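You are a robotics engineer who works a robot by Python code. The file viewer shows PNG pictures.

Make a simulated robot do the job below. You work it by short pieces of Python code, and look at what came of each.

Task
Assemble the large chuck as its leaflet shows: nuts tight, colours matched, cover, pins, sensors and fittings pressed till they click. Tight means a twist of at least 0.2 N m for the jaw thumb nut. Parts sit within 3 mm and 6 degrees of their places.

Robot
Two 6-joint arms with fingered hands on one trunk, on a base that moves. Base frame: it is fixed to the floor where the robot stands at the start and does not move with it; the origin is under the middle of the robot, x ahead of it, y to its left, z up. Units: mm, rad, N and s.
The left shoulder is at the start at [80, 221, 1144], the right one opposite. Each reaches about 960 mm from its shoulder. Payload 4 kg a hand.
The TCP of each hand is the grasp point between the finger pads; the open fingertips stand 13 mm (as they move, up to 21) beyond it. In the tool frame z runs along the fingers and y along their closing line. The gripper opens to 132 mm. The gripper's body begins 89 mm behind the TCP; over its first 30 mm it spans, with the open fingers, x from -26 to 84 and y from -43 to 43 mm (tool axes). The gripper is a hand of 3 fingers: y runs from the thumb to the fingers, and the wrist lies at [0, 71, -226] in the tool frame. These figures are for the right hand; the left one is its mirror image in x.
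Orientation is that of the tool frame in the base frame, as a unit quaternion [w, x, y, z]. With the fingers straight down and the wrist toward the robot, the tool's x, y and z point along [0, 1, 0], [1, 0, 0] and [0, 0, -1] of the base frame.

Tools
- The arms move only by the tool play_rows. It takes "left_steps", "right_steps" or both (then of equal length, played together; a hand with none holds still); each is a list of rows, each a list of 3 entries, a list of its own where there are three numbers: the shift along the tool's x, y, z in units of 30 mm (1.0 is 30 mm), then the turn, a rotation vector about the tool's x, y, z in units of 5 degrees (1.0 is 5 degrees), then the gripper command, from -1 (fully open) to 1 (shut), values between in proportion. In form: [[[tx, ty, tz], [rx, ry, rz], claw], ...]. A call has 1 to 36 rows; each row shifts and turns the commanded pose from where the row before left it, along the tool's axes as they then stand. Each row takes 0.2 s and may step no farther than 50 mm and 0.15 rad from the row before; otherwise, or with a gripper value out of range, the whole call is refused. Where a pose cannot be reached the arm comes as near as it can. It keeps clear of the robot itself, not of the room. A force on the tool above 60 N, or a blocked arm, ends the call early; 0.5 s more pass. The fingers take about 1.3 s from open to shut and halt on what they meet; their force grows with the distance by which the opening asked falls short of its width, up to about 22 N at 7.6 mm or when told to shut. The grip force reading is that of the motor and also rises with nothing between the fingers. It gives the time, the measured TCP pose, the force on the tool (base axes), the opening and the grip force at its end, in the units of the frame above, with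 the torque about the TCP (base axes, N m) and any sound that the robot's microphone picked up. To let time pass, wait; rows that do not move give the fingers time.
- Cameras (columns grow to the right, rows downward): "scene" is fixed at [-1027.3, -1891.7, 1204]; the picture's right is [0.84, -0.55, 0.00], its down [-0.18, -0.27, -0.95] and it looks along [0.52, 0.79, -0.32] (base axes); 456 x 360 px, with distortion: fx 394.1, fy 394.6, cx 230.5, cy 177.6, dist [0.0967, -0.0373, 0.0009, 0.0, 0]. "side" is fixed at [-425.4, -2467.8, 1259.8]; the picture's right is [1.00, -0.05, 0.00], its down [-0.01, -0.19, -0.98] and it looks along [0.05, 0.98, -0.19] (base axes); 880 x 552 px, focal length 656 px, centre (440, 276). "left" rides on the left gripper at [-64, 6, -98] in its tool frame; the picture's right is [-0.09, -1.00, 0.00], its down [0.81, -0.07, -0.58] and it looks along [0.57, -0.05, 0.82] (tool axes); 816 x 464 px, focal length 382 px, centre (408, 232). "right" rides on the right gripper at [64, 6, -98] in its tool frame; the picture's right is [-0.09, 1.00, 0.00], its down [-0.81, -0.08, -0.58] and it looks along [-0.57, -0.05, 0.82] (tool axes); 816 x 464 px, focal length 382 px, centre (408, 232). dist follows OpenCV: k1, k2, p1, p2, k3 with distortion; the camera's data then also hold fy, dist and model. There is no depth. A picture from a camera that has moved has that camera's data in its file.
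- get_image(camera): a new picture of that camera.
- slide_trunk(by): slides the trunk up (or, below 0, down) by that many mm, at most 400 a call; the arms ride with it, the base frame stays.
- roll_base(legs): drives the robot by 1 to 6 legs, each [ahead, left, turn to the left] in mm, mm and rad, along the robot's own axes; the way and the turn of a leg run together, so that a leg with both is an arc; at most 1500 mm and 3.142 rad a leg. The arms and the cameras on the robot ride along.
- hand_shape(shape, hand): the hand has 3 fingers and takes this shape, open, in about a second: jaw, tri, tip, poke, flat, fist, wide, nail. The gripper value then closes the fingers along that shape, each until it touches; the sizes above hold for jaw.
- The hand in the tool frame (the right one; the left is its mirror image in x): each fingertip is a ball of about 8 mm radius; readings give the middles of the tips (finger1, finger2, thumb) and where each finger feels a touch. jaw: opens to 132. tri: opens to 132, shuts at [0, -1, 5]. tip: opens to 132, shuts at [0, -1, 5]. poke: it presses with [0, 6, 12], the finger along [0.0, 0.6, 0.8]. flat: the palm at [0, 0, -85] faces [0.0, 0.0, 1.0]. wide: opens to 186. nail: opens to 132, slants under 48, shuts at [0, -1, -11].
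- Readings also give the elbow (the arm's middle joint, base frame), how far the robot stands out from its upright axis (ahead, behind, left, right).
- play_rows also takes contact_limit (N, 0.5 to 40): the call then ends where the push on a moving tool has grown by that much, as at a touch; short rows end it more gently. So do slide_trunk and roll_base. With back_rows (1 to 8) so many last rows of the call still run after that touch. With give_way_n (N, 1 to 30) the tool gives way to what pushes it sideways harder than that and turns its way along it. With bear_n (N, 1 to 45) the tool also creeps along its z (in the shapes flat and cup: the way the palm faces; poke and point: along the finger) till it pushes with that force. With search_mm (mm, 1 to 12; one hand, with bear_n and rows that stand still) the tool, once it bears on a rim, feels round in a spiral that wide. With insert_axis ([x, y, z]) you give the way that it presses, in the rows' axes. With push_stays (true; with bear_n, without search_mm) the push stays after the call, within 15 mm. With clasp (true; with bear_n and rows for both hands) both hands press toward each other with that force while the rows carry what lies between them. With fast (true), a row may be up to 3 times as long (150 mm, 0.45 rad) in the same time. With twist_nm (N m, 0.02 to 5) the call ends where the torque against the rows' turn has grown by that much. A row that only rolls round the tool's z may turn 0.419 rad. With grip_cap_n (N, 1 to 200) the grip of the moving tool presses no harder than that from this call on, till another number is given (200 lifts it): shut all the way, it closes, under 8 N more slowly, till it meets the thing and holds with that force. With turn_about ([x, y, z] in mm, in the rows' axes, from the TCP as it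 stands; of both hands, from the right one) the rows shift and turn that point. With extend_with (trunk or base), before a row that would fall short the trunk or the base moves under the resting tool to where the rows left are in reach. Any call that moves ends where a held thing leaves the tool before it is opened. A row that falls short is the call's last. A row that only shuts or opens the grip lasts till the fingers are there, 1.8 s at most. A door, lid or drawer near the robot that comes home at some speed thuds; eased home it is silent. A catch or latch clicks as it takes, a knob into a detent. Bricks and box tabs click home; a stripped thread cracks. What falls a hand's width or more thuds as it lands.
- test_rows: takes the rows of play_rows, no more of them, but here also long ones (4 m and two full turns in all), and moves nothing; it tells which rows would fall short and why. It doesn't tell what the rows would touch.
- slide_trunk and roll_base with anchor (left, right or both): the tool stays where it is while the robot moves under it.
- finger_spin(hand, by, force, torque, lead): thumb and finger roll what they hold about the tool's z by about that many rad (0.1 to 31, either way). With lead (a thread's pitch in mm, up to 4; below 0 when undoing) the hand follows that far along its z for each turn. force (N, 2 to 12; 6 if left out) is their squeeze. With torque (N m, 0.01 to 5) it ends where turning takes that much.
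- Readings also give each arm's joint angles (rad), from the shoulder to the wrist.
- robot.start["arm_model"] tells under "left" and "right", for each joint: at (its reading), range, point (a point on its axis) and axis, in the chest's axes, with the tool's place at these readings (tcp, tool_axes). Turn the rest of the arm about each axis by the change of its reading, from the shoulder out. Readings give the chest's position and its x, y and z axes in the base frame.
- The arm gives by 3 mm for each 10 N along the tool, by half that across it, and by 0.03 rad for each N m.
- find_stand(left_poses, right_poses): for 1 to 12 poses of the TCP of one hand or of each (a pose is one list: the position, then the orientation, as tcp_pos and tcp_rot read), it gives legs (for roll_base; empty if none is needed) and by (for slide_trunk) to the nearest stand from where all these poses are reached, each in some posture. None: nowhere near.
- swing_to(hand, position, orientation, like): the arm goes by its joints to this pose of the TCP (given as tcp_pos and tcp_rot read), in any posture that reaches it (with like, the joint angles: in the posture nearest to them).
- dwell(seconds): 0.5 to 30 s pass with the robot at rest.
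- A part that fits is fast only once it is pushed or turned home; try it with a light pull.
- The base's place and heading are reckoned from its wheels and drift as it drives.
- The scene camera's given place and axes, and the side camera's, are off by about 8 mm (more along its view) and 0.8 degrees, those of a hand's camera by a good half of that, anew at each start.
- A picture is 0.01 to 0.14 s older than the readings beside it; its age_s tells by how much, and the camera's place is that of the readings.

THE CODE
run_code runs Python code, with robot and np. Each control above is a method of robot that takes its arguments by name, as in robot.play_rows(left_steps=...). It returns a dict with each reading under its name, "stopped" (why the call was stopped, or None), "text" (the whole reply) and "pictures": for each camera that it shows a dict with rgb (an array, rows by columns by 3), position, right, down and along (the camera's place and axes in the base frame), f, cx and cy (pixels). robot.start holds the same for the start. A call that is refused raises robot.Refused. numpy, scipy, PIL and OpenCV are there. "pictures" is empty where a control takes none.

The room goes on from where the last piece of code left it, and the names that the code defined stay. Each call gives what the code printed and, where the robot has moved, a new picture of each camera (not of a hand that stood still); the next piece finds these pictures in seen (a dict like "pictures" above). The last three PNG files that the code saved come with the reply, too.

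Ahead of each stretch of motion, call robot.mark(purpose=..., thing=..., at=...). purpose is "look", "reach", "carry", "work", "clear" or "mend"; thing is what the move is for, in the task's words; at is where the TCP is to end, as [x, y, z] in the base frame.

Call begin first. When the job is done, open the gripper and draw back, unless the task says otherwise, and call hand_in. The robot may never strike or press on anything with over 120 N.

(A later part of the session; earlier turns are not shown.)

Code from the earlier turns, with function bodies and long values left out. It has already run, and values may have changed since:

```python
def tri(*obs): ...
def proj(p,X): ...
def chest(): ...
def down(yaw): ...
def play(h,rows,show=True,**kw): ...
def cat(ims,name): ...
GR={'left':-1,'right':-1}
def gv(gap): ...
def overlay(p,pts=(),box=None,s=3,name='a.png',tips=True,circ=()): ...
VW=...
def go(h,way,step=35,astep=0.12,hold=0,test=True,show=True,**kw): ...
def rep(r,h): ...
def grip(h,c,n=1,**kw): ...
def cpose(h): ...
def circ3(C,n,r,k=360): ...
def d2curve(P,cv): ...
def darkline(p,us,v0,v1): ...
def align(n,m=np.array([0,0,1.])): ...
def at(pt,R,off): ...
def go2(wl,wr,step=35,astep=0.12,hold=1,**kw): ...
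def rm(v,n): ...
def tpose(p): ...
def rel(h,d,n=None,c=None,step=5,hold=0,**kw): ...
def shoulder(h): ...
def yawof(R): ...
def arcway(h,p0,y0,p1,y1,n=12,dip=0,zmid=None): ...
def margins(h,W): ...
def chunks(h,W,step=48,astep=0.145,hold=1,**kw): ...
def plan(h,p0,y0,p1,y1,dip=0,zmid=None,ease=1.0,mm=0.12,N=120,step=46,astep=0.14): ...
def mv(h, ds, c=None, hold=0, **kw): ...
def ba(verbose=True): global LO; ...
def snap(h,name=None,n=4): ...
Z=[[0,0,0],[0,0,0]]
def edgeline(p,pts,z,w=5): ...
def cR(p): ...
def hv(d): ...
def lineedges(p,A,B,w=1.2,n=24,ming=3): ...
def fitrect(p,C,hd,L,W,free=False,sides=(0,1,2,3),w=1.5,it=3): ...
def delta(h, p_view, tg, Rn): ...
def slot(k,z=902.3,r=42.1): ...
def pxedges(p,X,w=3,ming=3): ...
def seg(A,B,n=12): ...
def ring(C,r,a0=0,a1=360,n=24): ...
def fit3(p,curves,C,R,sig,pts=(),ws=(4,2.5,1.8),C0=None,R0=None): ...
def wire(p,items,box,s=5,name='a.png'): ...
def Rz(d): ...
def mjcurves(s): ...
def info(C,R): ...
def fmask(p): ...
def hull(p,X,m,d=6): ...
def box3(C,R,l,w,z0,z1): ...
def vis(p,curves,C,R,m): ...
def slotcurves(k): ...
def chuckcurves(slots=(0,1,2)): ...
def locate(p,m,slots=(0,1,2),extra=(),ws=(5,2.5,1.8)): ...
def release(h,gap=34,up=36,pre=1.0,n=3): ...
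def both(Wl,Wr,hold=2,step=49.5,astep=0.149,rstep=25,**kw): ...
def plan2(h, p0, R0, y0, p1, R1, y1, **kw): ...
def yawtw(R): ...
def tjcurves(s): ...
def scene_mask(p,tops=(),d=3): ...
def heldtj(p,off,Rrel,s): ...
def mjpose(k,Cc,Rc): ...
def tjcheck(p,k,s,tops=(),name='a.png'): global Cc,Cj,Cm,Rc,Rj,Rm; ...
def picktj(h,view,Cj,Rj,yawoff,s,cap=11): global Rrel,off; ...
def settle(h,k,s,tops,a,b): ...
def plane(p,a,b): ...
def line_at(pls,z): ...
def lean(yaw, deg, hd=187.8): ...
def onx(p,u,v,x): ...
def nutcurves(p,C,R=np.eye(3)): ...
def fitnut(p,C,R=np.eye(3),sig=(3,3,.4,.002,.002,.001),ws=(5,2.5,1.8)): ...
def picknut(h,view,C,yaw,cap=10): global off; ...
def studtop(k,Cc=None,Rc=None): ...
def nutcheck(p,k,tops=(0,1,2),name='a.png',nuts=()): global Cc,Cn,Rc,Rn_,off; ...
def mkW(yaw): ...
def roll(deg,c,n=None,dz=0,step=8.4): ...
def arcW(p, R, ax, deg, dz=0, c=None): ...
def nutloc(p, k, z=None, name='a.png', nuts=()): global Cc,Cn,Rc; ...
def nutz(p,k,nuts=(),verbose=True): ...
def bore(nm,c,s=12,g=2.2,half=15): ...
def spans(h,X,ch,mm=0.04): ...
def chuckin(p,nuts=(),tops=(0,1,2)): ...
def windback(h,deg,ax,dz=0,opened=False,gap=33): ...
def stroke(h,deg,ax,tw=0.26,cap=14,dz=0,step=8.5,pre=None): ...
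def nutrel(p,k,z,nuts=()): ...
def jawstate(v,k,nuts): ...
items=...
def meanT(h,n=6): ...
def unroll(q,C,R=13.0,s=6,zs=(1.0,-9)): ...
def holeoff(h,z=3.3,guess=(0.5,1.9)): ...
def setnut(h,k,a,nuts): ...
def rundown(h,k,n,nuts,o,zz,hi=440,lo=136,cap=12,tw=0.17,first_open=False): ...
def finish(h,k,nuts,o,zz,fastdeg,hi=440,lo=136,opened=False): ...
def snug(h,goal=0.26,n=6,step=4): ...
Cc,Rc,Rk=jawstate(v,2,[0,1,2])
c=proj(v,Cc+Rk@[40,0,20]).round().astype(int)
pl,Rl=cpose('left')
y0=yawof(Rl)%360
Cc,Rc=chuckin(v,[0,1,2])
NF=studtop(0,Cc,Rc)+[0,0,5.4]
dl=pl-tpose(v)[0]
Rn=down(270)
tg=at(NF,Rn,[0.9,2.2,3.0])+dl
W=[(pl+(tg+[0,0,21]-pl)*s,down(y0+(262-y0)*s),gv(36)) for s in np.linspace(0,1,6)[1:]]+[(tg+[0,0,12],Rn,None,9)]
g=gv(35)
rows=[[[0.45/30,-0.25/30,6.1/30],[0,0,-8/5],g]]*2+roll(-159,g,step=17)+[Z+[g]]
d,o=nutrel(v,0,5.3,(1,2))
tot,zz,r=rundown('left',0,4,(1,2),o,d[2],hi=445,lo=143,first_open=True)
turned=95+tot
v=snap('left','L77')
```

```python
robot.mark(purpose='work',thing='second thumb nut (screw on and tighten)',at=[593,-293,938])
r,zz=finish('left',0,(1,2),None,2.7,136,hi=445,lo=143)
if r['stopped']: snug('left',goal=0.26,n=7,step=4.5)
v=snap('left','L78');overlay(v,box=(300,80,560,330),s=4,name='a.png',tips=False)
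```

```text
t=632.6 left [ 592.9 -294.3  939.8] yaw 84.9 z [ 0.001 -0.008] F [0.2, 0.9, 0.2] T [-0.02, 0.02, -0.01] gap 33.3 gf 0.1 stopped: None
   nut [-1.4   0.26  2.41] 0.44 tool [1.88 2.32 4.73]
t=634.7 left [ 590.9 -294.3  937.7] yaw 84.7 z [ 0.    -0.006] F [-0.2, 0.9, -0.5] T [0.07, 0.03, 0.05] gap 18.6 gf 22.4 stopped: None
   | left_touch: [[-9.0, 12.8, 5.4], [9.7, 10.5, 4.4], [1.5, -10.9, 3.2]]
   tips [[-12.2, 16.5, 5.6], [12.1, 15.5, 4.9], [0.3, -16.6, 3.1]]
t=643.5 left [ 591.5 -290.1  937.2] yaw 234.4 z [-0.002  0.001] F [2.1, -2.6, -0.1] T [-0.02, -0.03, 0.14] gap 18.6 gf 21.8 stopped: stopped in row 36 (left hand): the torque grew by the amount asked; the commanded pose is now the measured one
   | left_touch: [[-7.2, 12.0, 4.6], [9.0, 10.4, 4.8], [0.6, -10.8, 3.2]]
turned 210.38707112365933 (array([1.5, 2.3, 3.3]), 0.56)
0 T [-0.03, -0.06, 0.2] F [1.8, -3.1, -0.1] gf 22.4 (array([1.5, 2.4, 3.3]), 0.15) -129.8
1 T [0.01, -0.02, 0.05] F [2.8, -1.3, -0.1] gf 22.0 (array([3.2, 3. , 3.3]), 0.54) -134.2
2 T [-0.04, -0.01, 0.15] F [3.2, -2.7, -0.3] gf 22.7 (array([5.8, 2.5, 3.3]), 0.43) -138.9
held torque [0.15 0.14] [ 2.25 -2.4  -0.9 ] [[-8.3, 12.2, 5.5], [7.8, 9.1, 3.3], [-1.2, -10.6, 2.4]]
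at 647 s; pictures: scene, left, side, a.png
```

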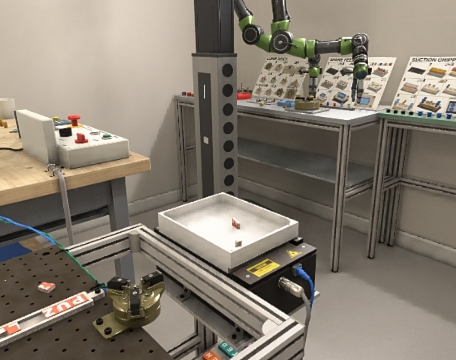

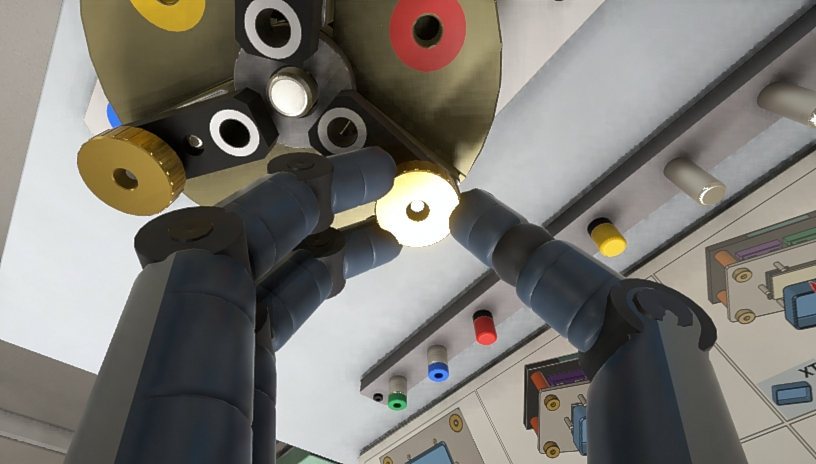

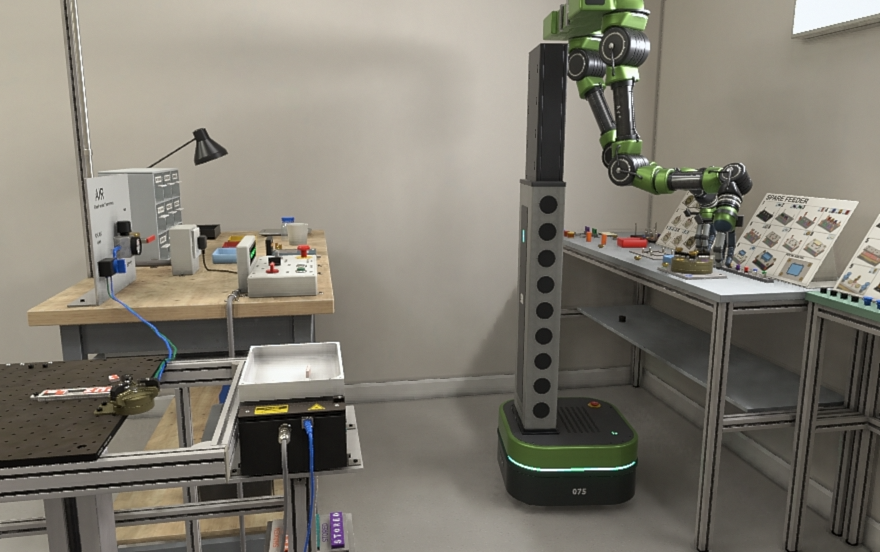

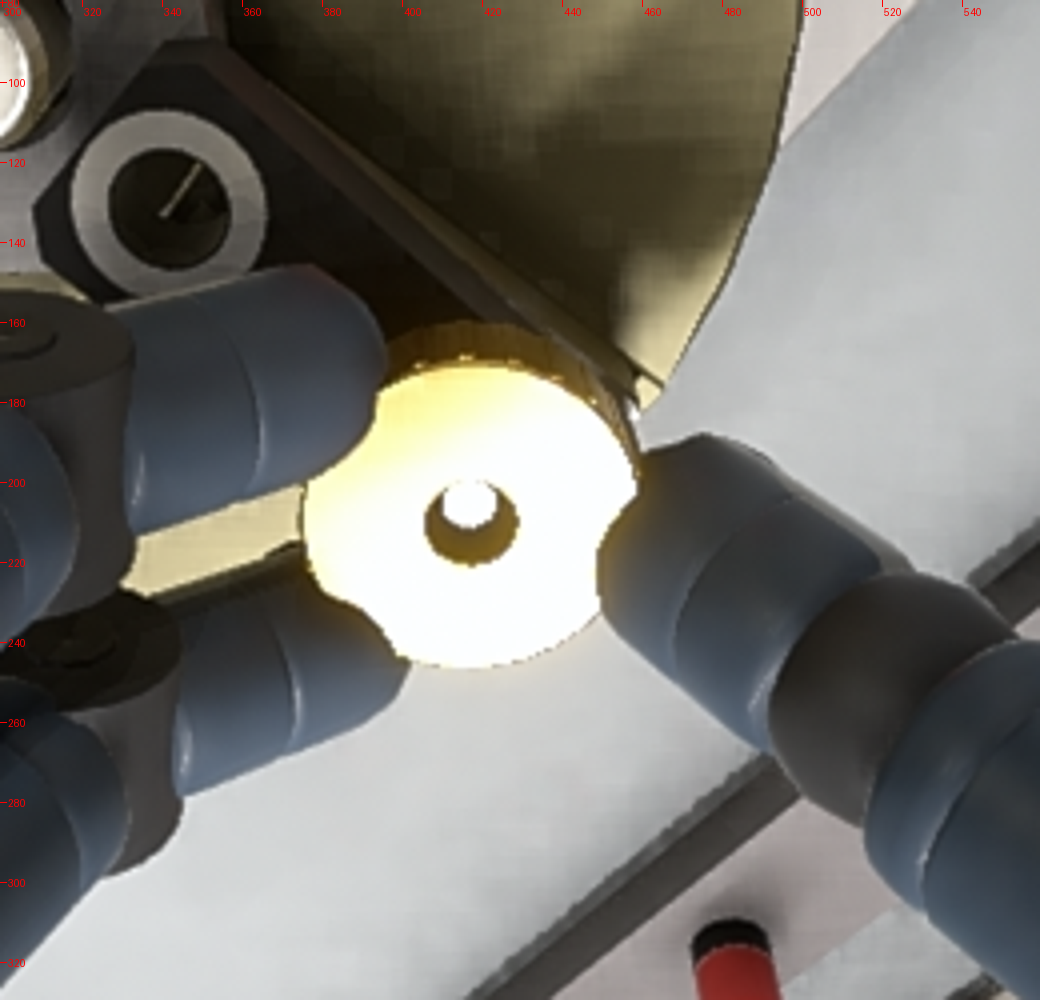

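```python
def holeoff(h,z=3.3,guess=(0.5,1.9)):
    v=snap(h,n=2);t,R=tpose(v);best=None
    for dx in (-3,-1.5,0,1.5,3):
        C0=t+R@[guess[0]+dx,guess[1],z];C,_,e=fit3(v,vis(v,nutcurves(v,C0),C0,np.eye(3),fmask(v)),C0,np.eye(3),np.array([4,4,.01,.001,.001,.001]),ws=(4,2.5,1.8))
        if best is None or e<best[1]: best=(C,e)
    return (R.T@(best[0]-t)).round(1),best[1],v
robot.mark(purpose='work',thing='second thumb nut (fresh grip, tighten)',at=[593,-293,938])
g=gv(30);r=play('left',[Z+[g],[[0,0,-0.5/30],[0,0,0],g],Z+[g]]);GR['left']=g
v=snap('left');d,o=nutrel(v,0,2,(1,2));ho=holeoff('left');print(ho[:2]);overlay(v,box=(300,80,560,330),s=4,name='a.png',tips=False)
```

```text
t=648.3 left [ 592.4 -289.1  937.6] yaw 220.9 z [-0.004  0.002] F [0.3, -0.2, 0.4] T [0.0, 0.0, 0.02] gap 27.1 gf 0.0 stopped: None
   | left_touch: [-, [9.4, 12.4, 3.7], -]
   nut [-0.24 -0.11  1.5 ] 0.3 tool [2.82 2.06 4.48]
(array([1.9, 2.2, 3.3]), 0.41)
at 648 s; pictures: scene, left, side, a.png
```

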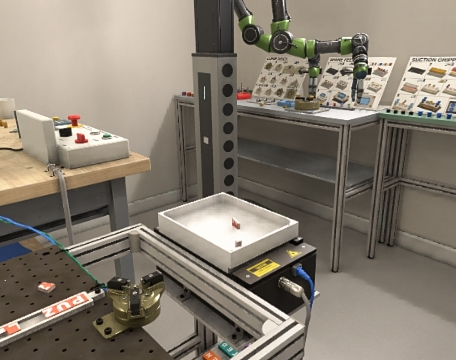

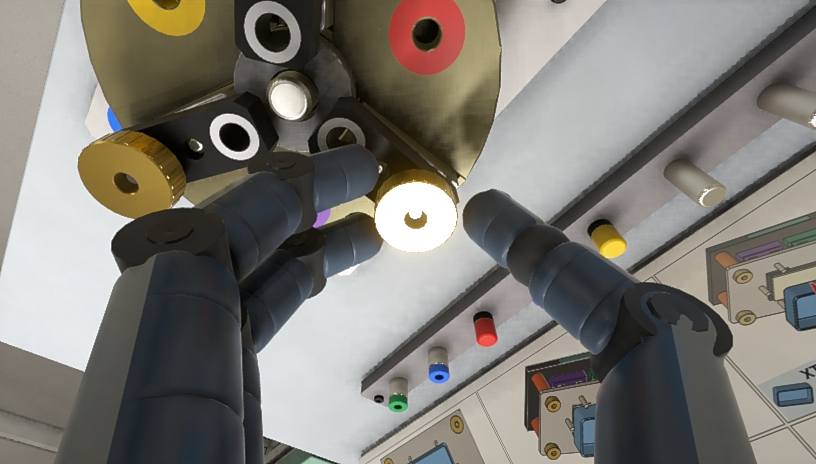

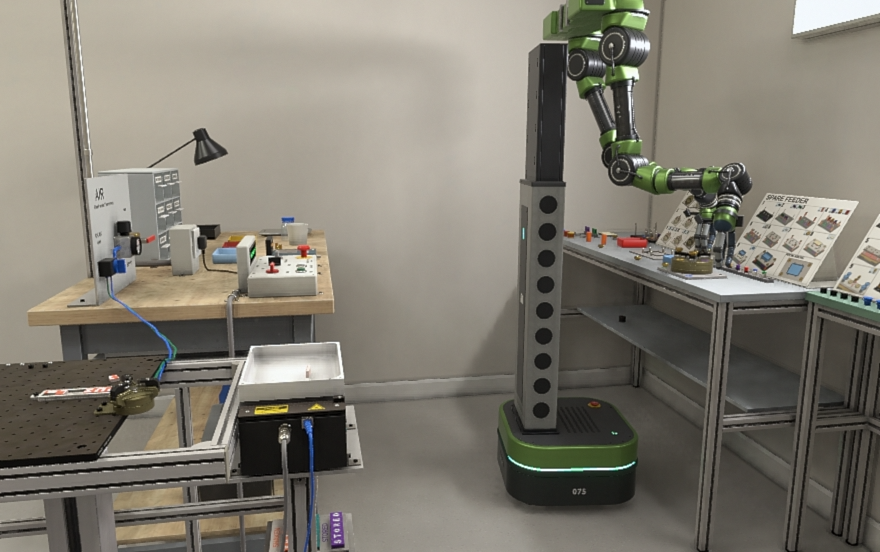

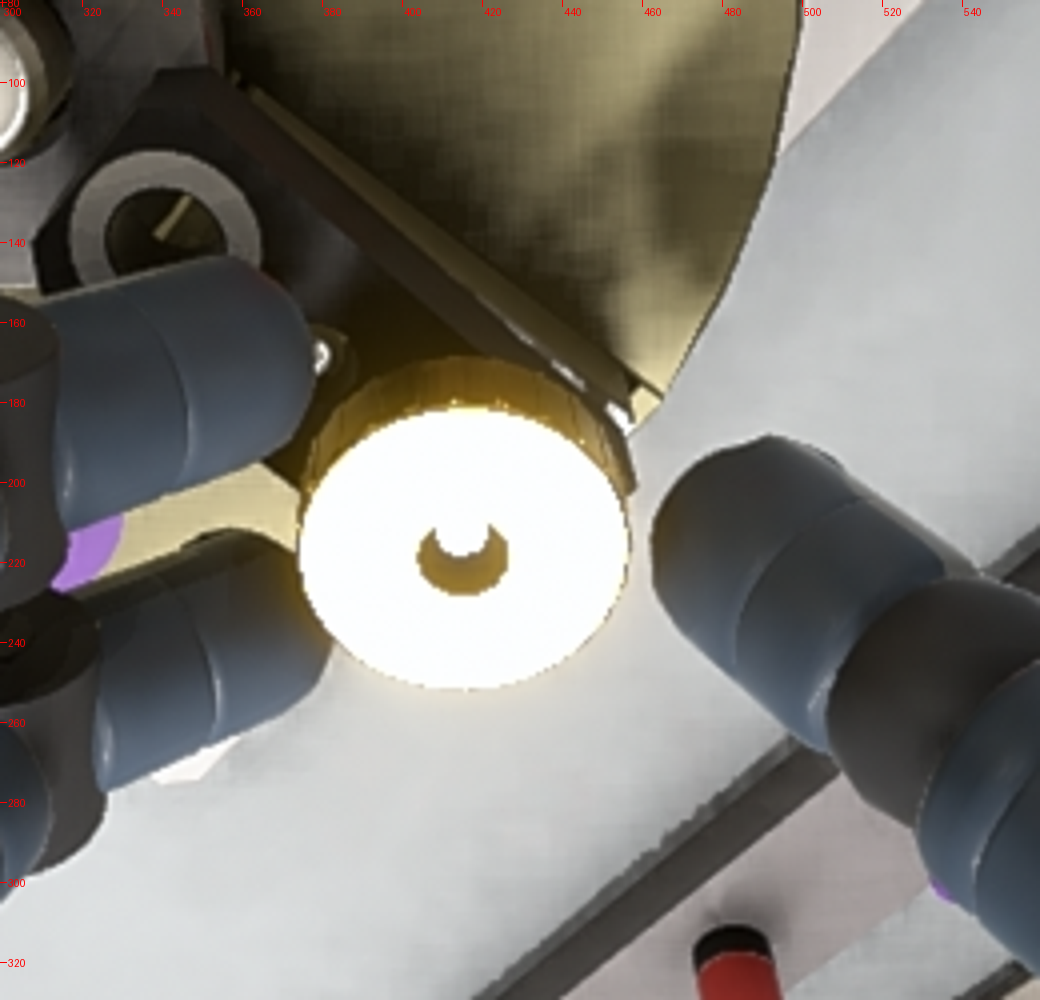

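```python
grip('left',1,n=4,grip_cap_n=22);print(holeoff('left')[:2])
snug('left',goal=0.26,n=6,step=4.5)
v=snap('left','L79');overlay(v,box=(300,80,560,330),s=4,name='a.png',tips=False)
```

```text
t=649.9 left [ 592.5 -288.8  937.1] yaw 220.8 z [-0.004  0.002] F [1.0, -0.6, 1.0] T [-0.02, 0.02, 0.01] gap 18.5 gf 15.1 stopped: None
   | left_touch: [[-8.0, 10.0, 5.6], [8.8, 13.1, 4.7], [0.0, -11.8, 3.3]]
   tips [[-11.8, 14.4, 4.7], [12.6, 18.5, 4.7], [-0.3, -17.1, 3.8]]
(array([2.5, 2.8, 3.3]), 0.39)
0 T [0.01, 0.01, 0.05] F [0.4, -0.7, 0.0] gf 15.1 (array([2.7, 2.7, 3.3]), 0.43) -143.7
1 T [-0.03, 0.04, 0.09] F [-1.0, -0.4, 0.4] gf 21.8 (array([2.8, 3.2, 3.3]), 0.39) -148.0
2 T [-0.04, 0.0, 0.19] F [0.8, 0.7, 0.1] gf 22.1 (array([3.1, 3.1, 3.3]), 0.43) -152.4
3 T [-0.04, 0.02, 0.16] F [-0.5, 1.1, 0.0] gf 21.8 (array([3. , 3.2, 3.3]), 0.43) -156.4
4 T [0.0, -0.01, 0.21] F [0.2, 0.1, -0.4] gf 22.2 (array([2.7, 3.2, 3.3]), 0.53) -161.3
5 T [-0.01, 0.04, 0.23] F [0.1, 0.7, -0.4] gf 22.6 (array([2.7, 3.3, 3.3]), 0.51) -165.5
held torque [0.21 0.22] [-0.1   1.75 -1.  ] [[-6.9, 11.1, 3.6], [8.8, 12.9, 3.7], [0.7, -9.8, 2.7]]
at 656 s; pictures: scene, left, side, a.png
```

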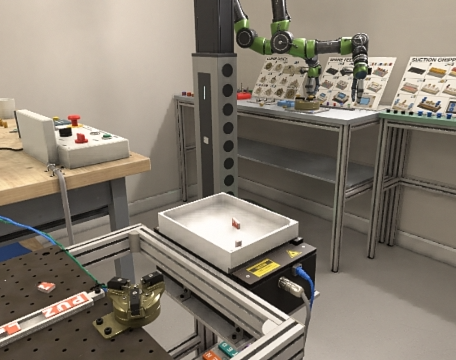

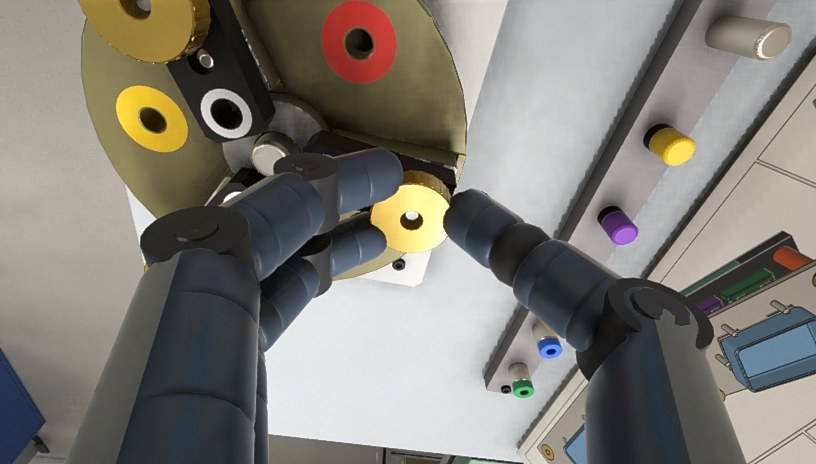

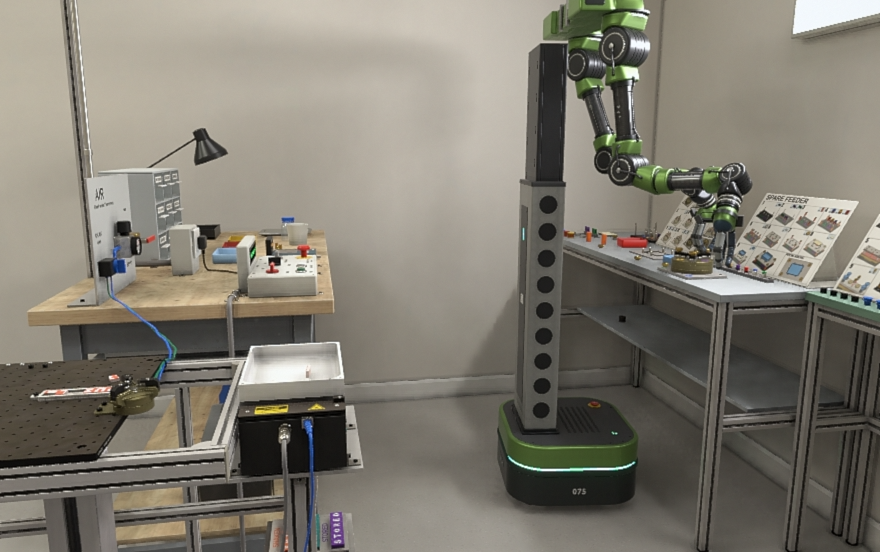

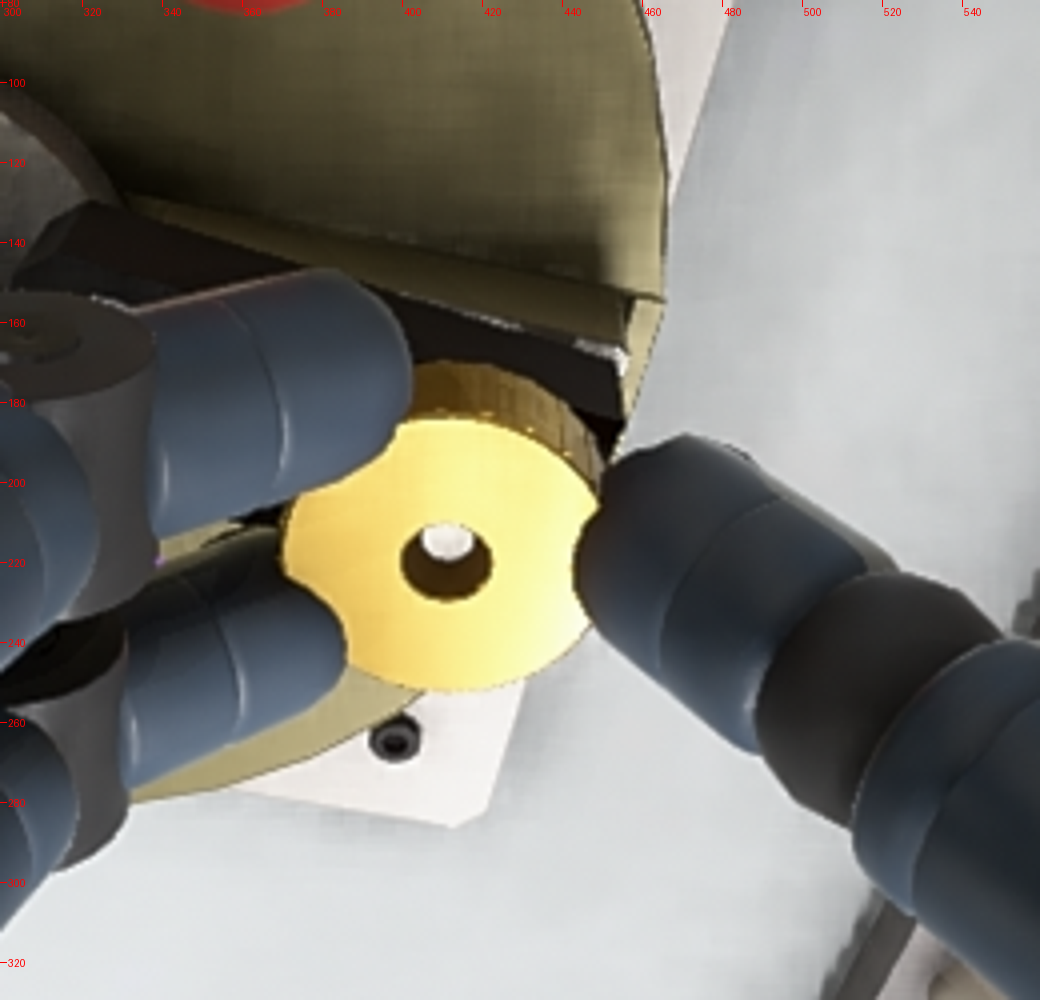

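```python
snug('left',goal=0.28,n=4,step=4.5)
v=snap('left','L80');overlay(v,box=(300,80,560,330),s=4,name='a.png',tips=False)
```

```text
0 T [-0.05, -0.05, 0.23] F [1.1, -0.6, -1.3] gf 22.0 (array([1.9, 2.4, 3.3]), 0.26) -170.0
1 T [0.01, 0.0, 0.3] F [0.8, -1.1, -1.3] gf 21.6 (array([1.8, 2.7, 3.3]), 0.29) -174.7
held torque [0.27 0.29] [ 0.55  0.6  -0.35] [[-7.8, 12.1, 5.1], [8.3, 12.7, 4.1], [0.9, -10.1, 2.3]]
at 658 s; pictures: scene, left, side, a.png
```

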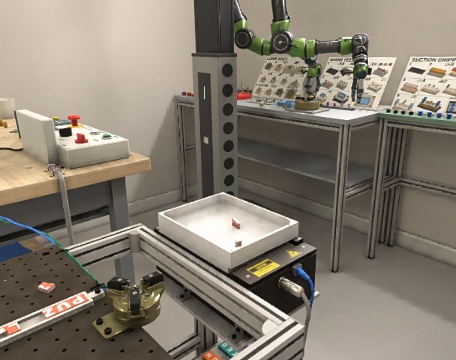

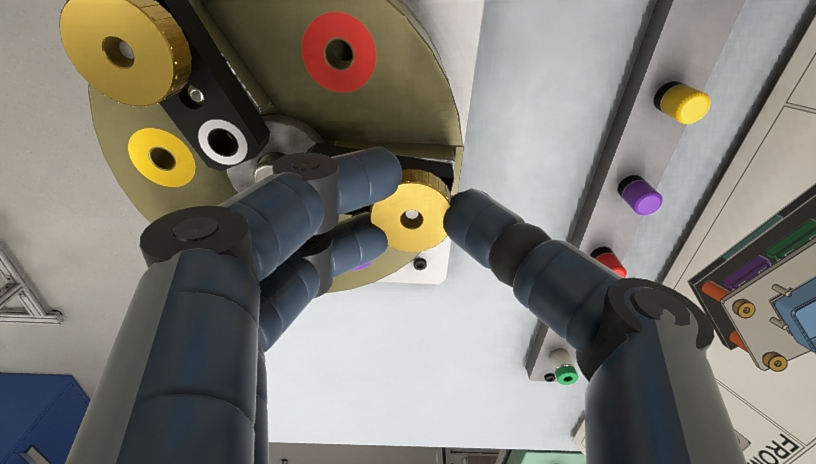

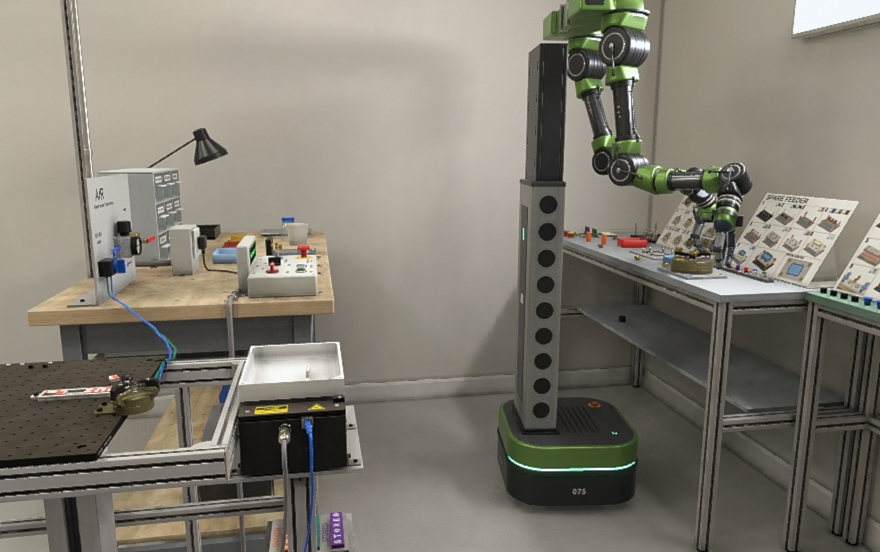

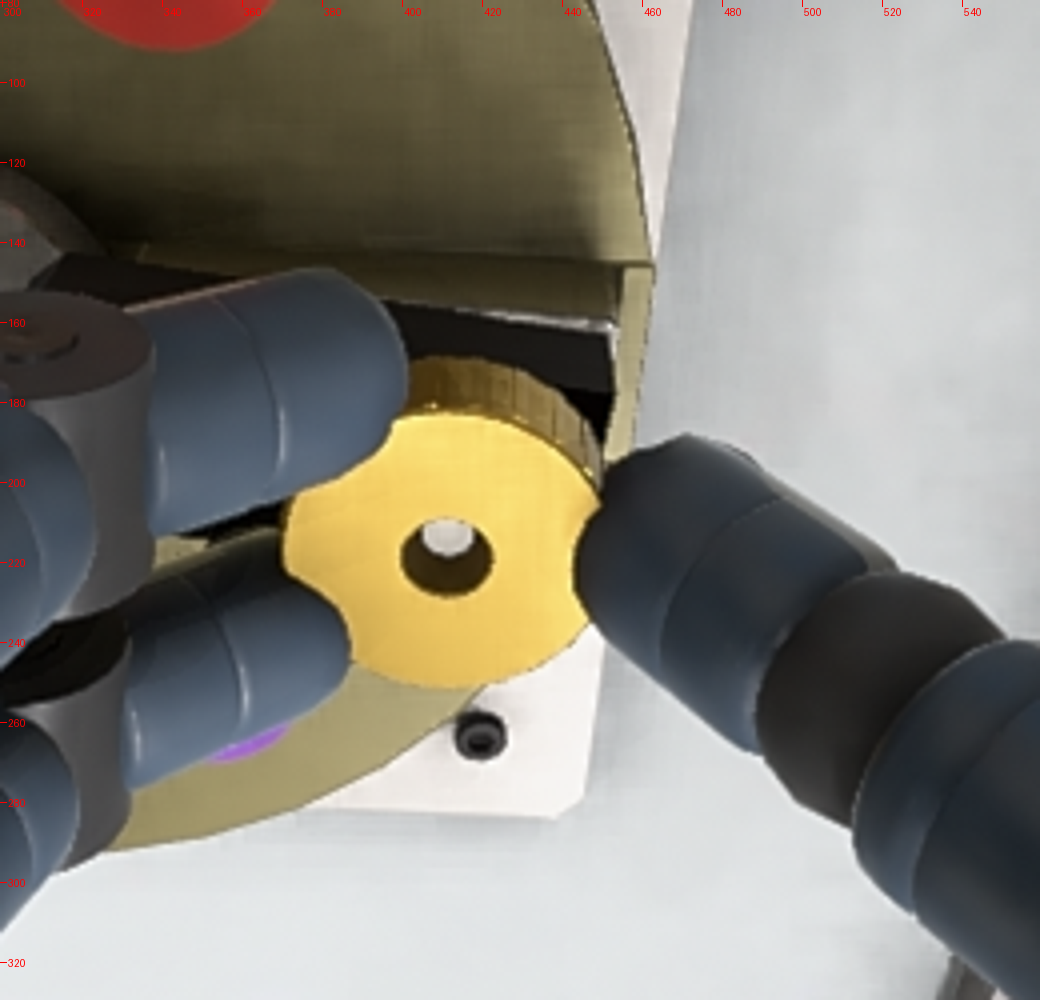

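```python
robot.mark(purpose='clear',thing='second thumb nut',at=[593,-290,965])
g=gv(34);r=play('left',[Z+[g],Z+[g],[[0,0,-5/30],[0,0,0],g]]+[[[0,0,-11/30],[0,0,0],g]]*2);GR['left']=g
v=snap('left','L81');Cc,Rc,Rk=jawstate(v,0,[0,1,2]);d,o=nutrel(v,0,2,(1,2));print(Rk.T@d)
overlay(VW['R28'],box=(60,50,220,200),s=6,name='a.png',tips=False)
overlay(VW['L79'],box=(580,0,816,260),s=4,name='b.png',tips=False)
overlay(VW['R32'],box=(630,80,816,180),s=6,name='c.png',tips=False)
```

```text
t=661.5 left [ 593.  -289.6  964.3] yaw 184.8 z [ 0.003 -0.   ] F [-0.1, -0.6, 0.6] T [-0.02, -0.04, 0.0] gap 34.2 gf 0.0 stopped: None
pin hole [19.82  2.66 20.  ] r 7.79 5.11
   nut [-1.   -1.79  0.05] 0.4 tool [ 3.95  2.63 32.88]
[-1.233 -1.634  0.049]
at 661 s; pictures: scene, left, side, a.png, b.png, c.png
```

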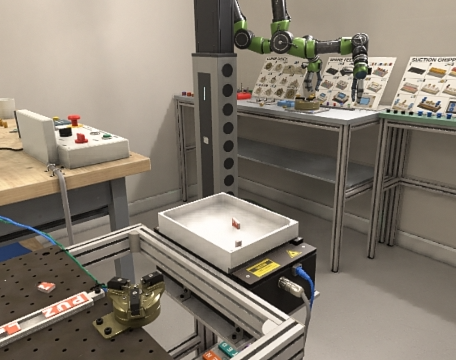

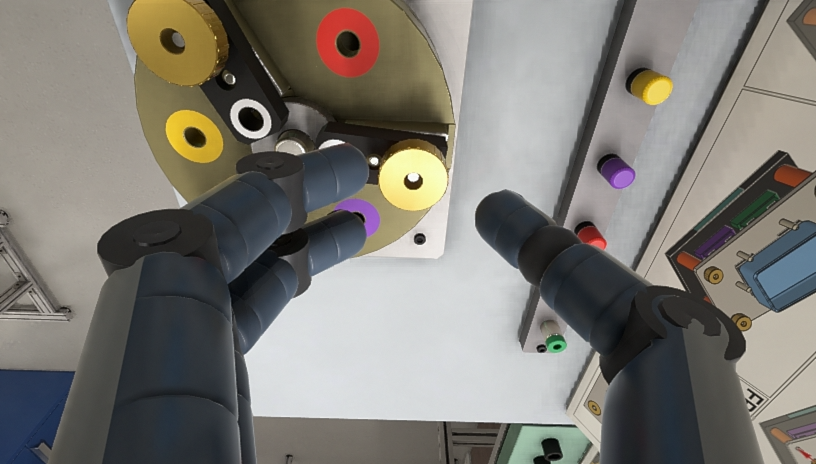

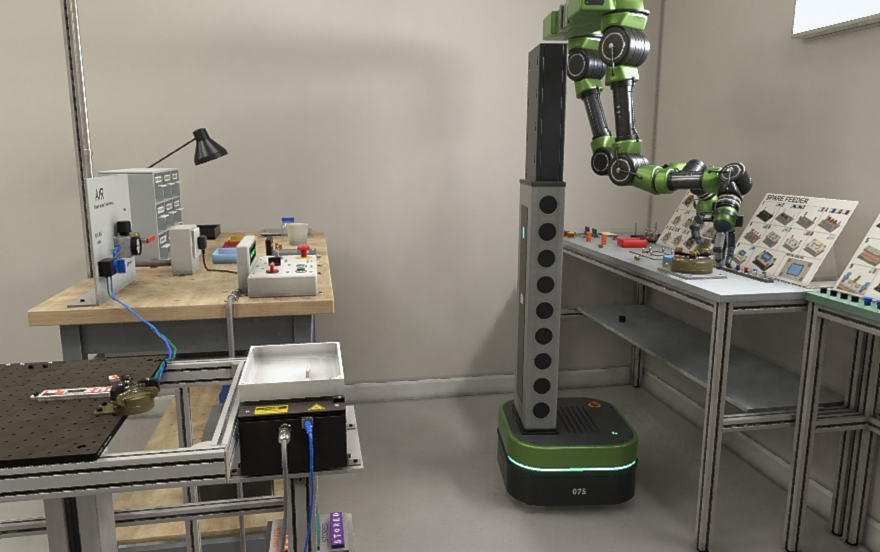

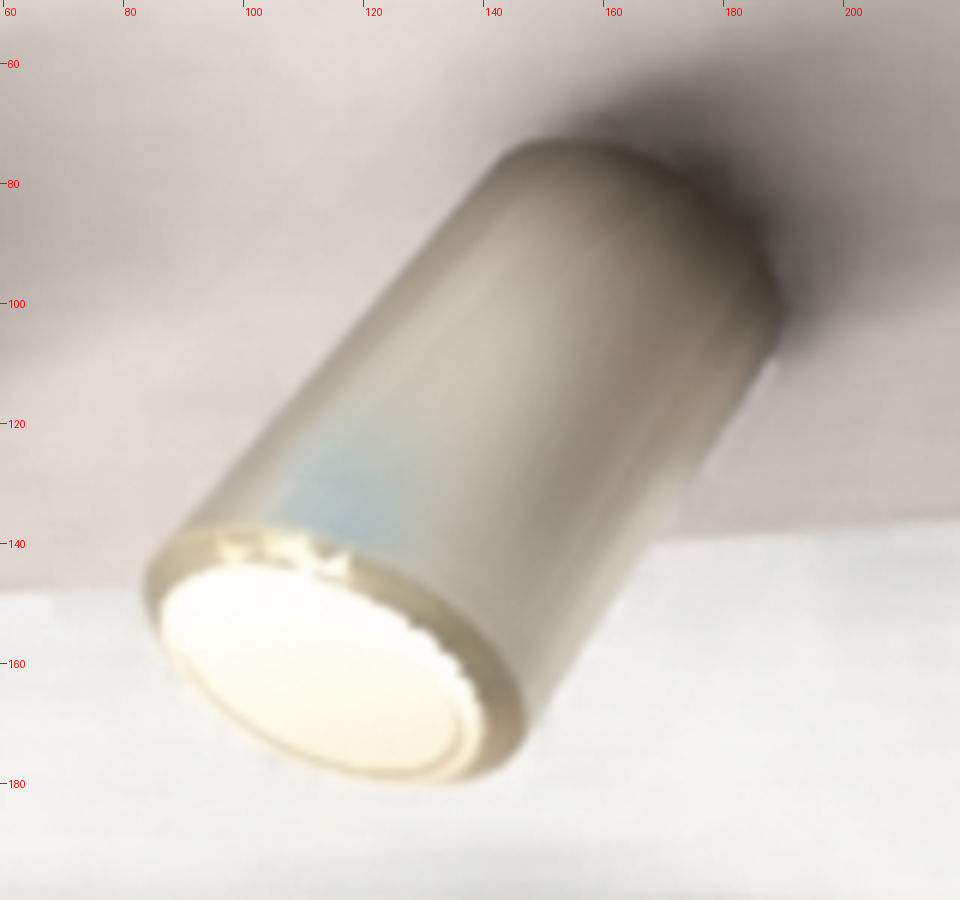

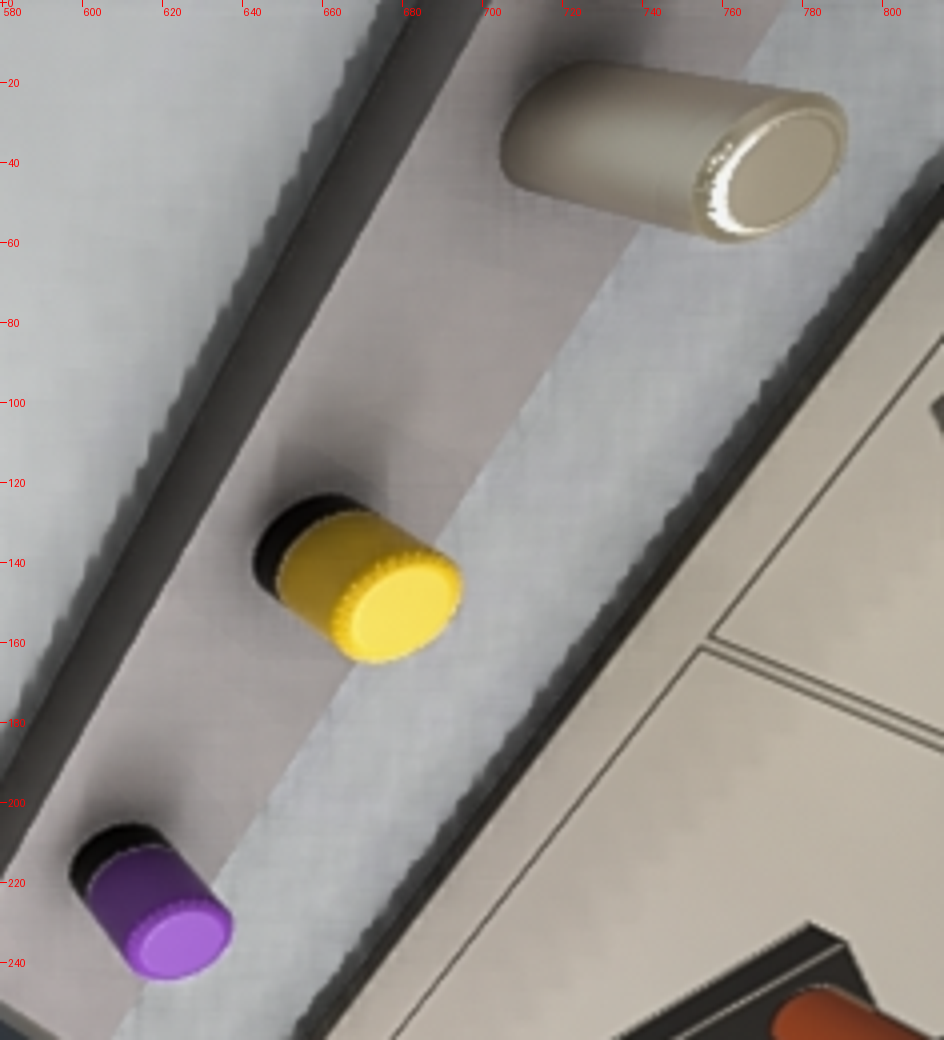

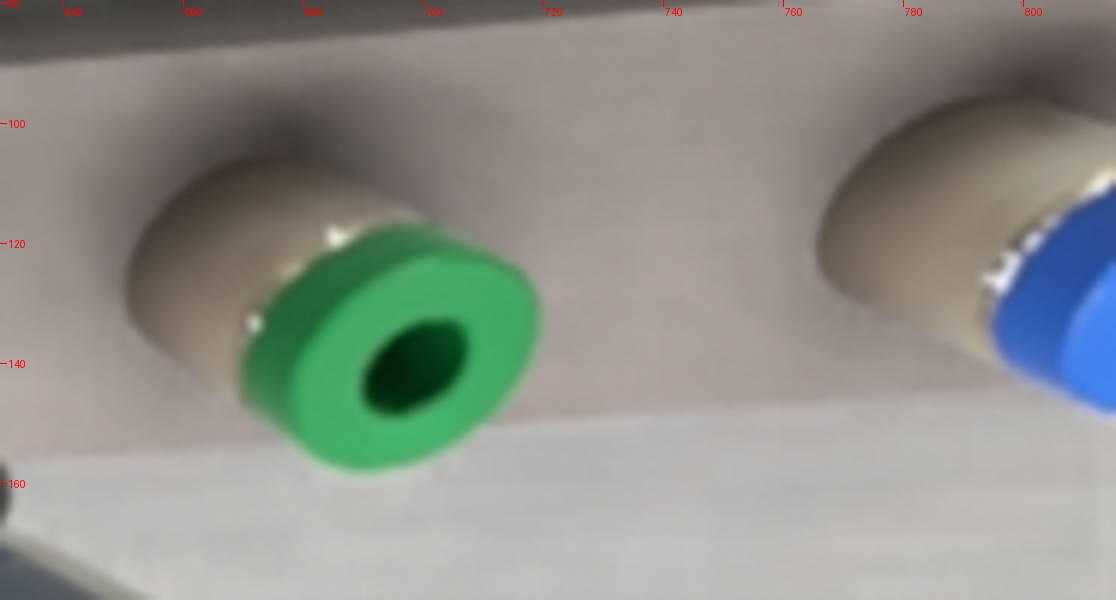

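```python
V=VW
RK={}
for n,obs in {'pin1':[('L79',772.5,43),('L78',712,195),('L76',533.5,314.3),('L44',715,254)],
 'yellow':[('L79',680,152),('L78',613,246),('L76',457,304.5)],
 'purple':[('L79',624,235.3),('L76',386,307),('L81',623,177)],
 'red':[('L76',315,309),('L77',736,103),('L78',486,336.5)],
 'bluef':[('L77',763,183),('L78',439,373),('L69',797,79),('L44',501,394.5)],
 'greenf':[('L77',783,243),('L78',397,403),('R32',698.7,140.5),('L69',802,153)],
 'pin3':[('R28',111.5,162),('R35',776,174),('L57',800,263)],
 'pin2':[('L44',797,196.5),('L78',811,118)]}.items():
    X,e=tri(*[(V[a],u,v_) for a,u,v_ in obs]);RK[n]=X;print(n,X.round(1),e)
def cylcurves(p,C,R,r,L,rt=None,ch=1.0,sides=(0,1),n=14):
    # origin: middle of the top, +z up the axis
    d=R.T@(p['position']-C);a=np.arctan2(d[1],d[0]);b=np.arccos(r/np.hypot(d[0],d[1]));cs=[]
    for s in sides:
        t=a+(b if s else -b);e=r*np.array([np.cos(t),np.sin(t),0]);cs.append(seg(e+[0,0,-ch-0.5],e+[0,0,-L+1.2],n))
    A=np.degrees(a);cs.append(ring([0,0,-L],r,A-70,A+70,20));cs.append(ring([0,0,0],r-ch if rt is None else rt,A+180-50,A+180+50,14))
    return cs
ims=[]
for nm,k,r,L,box in (('L79','pin1',6,30,(690,0,810,80)),('R28','pin3',6,30,(70,60,200,190)),('L79','yellow',6,18,(620,100,720,180)),('R32','greenf',7,20,(635,90,735,170))):
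    ims.append(wire(V[nm],[(cylcurves(V[nm],RK[k],np.eye(3),r,L),RK[k],np.eye(3),'red')],box,3.6,None))
cat(ims,'a.png')
```

```text
pin1 [ 693.6 -212.9  889.8] [0.2, 0.4, 0.4, 0.2]
yellow [ 701.3 -257.3  878.8] [0.4, 0.6, 0.2]
purple [ 704.8 -301.1  881.3] [0.7, 0.8, 1.5]
red [ 713.5 -346.7  878.6] [0.9, 0.1, 0.9]
bluef [ 718.7 -390.7  881.6] [0.2, 1.4, 1.0, 1.8]
greenf [ 724.3 -434.2  881.8] [0.5, 1.0, 0.3, 0.7]
pin3 [ 685.  -142.1  886. ] [12.3, 19.2, 26.4]
pin2 [ 691.7 -168.4  884.2] [2.1, 2.1]
at 661 s; pictures: a.png
```

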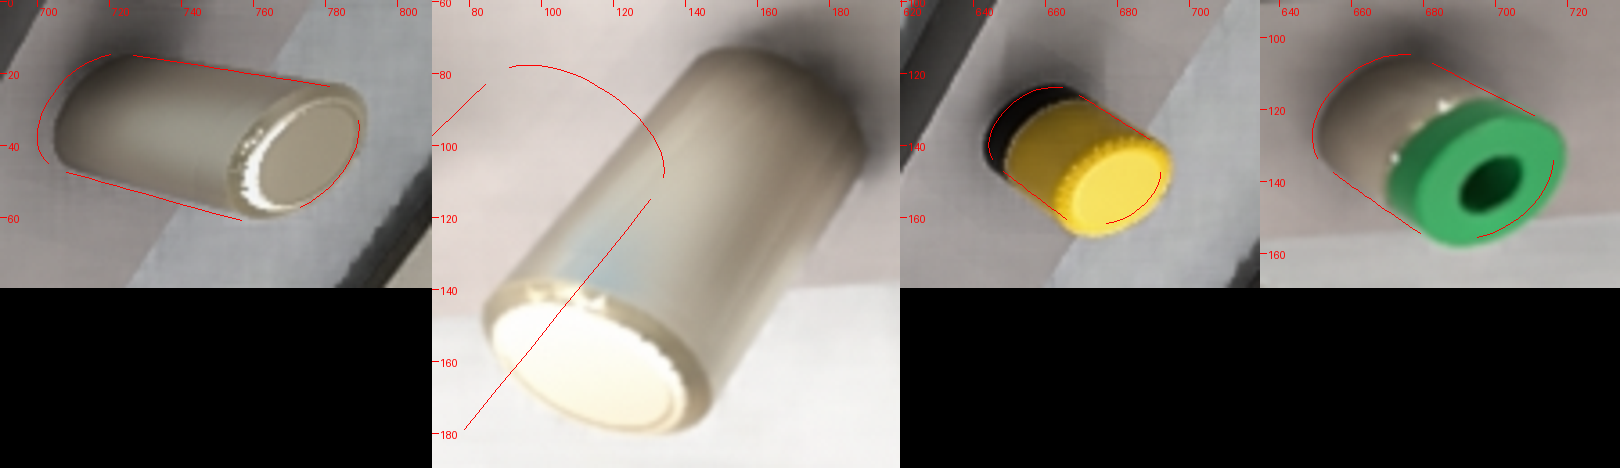

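```python
RK['pin2']=np.array([687.5,-168.3,889.8]);RK['pin3']=np.array([681.3,-123.7,889.8])
POFF=np.array([0.7,4.0,0.0])
p,R=cpose('left');dl=np.array([0.4,2.0,-0.4]);Rn=down(188);tg=at(RK['pin1'],Rn,POFF)+dl
W=[(p+(tg-p)*[0.45,0.45,0]+[0,0,-6],down(186.5),gv(24),30),(tg+[-8,-6,32],Rn,None,30),(tg+[0,0,20],Rn,None,12)]
print(margins('left',[(w[0],w[1]) for w in W]))
robot.mark(purpose='reach',thing='steel pin',at=tg.round().tolist())
r=go('left',W,hold=2)
def fitcyl(p,C,R,r,L,sig,ch=1.0,rt=None,ws=(6,3,2),m=None,extra=()):
    m=fmask(p) if m is None else m;C0,R0=C.copy(),R.copy()
    for w in ws:
        cs=vis(p,cylcurves(p,C,R,r,L,rt,ch)+list(extra),C,R,m);C,R,e=fit3(p,cs,C,R,np.array(sig),ws=(w,),C0=C0,R0=R0)
    return C,R,e,cs
v=snap('left','L82');C,Rp,e,cs=fitcyl(v,RK['pin1'],np.eye(3),6,27.3,(3,3,.3,.02,.02,.001));t,R=tpose(v);print(info(C,Rp),e,R.T@(C-t))
wire(v,[(cs,C,Rp,'red')],(330,100,510,260),6,'a.png')
```

```text
[0.85, 0.91, 0.92]
t=663.4 left [ 697.3 -210.1  909.3] yaw 187.9 z [-0.002 -0.003] F [-0.3, -0.9, -0.1] T [0.01, 0.02, 0.03] gap 24.8 gf 0.1 stopped: None
(array([ 692.8 , -211.41,  889.76]), 'hd 0.0', 'tilt', array([ 0.2, -0.1])) 0.21 [-1.664  3.915 19.94 ]
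at 663 s; pictures: scene, left, side, a.png
```

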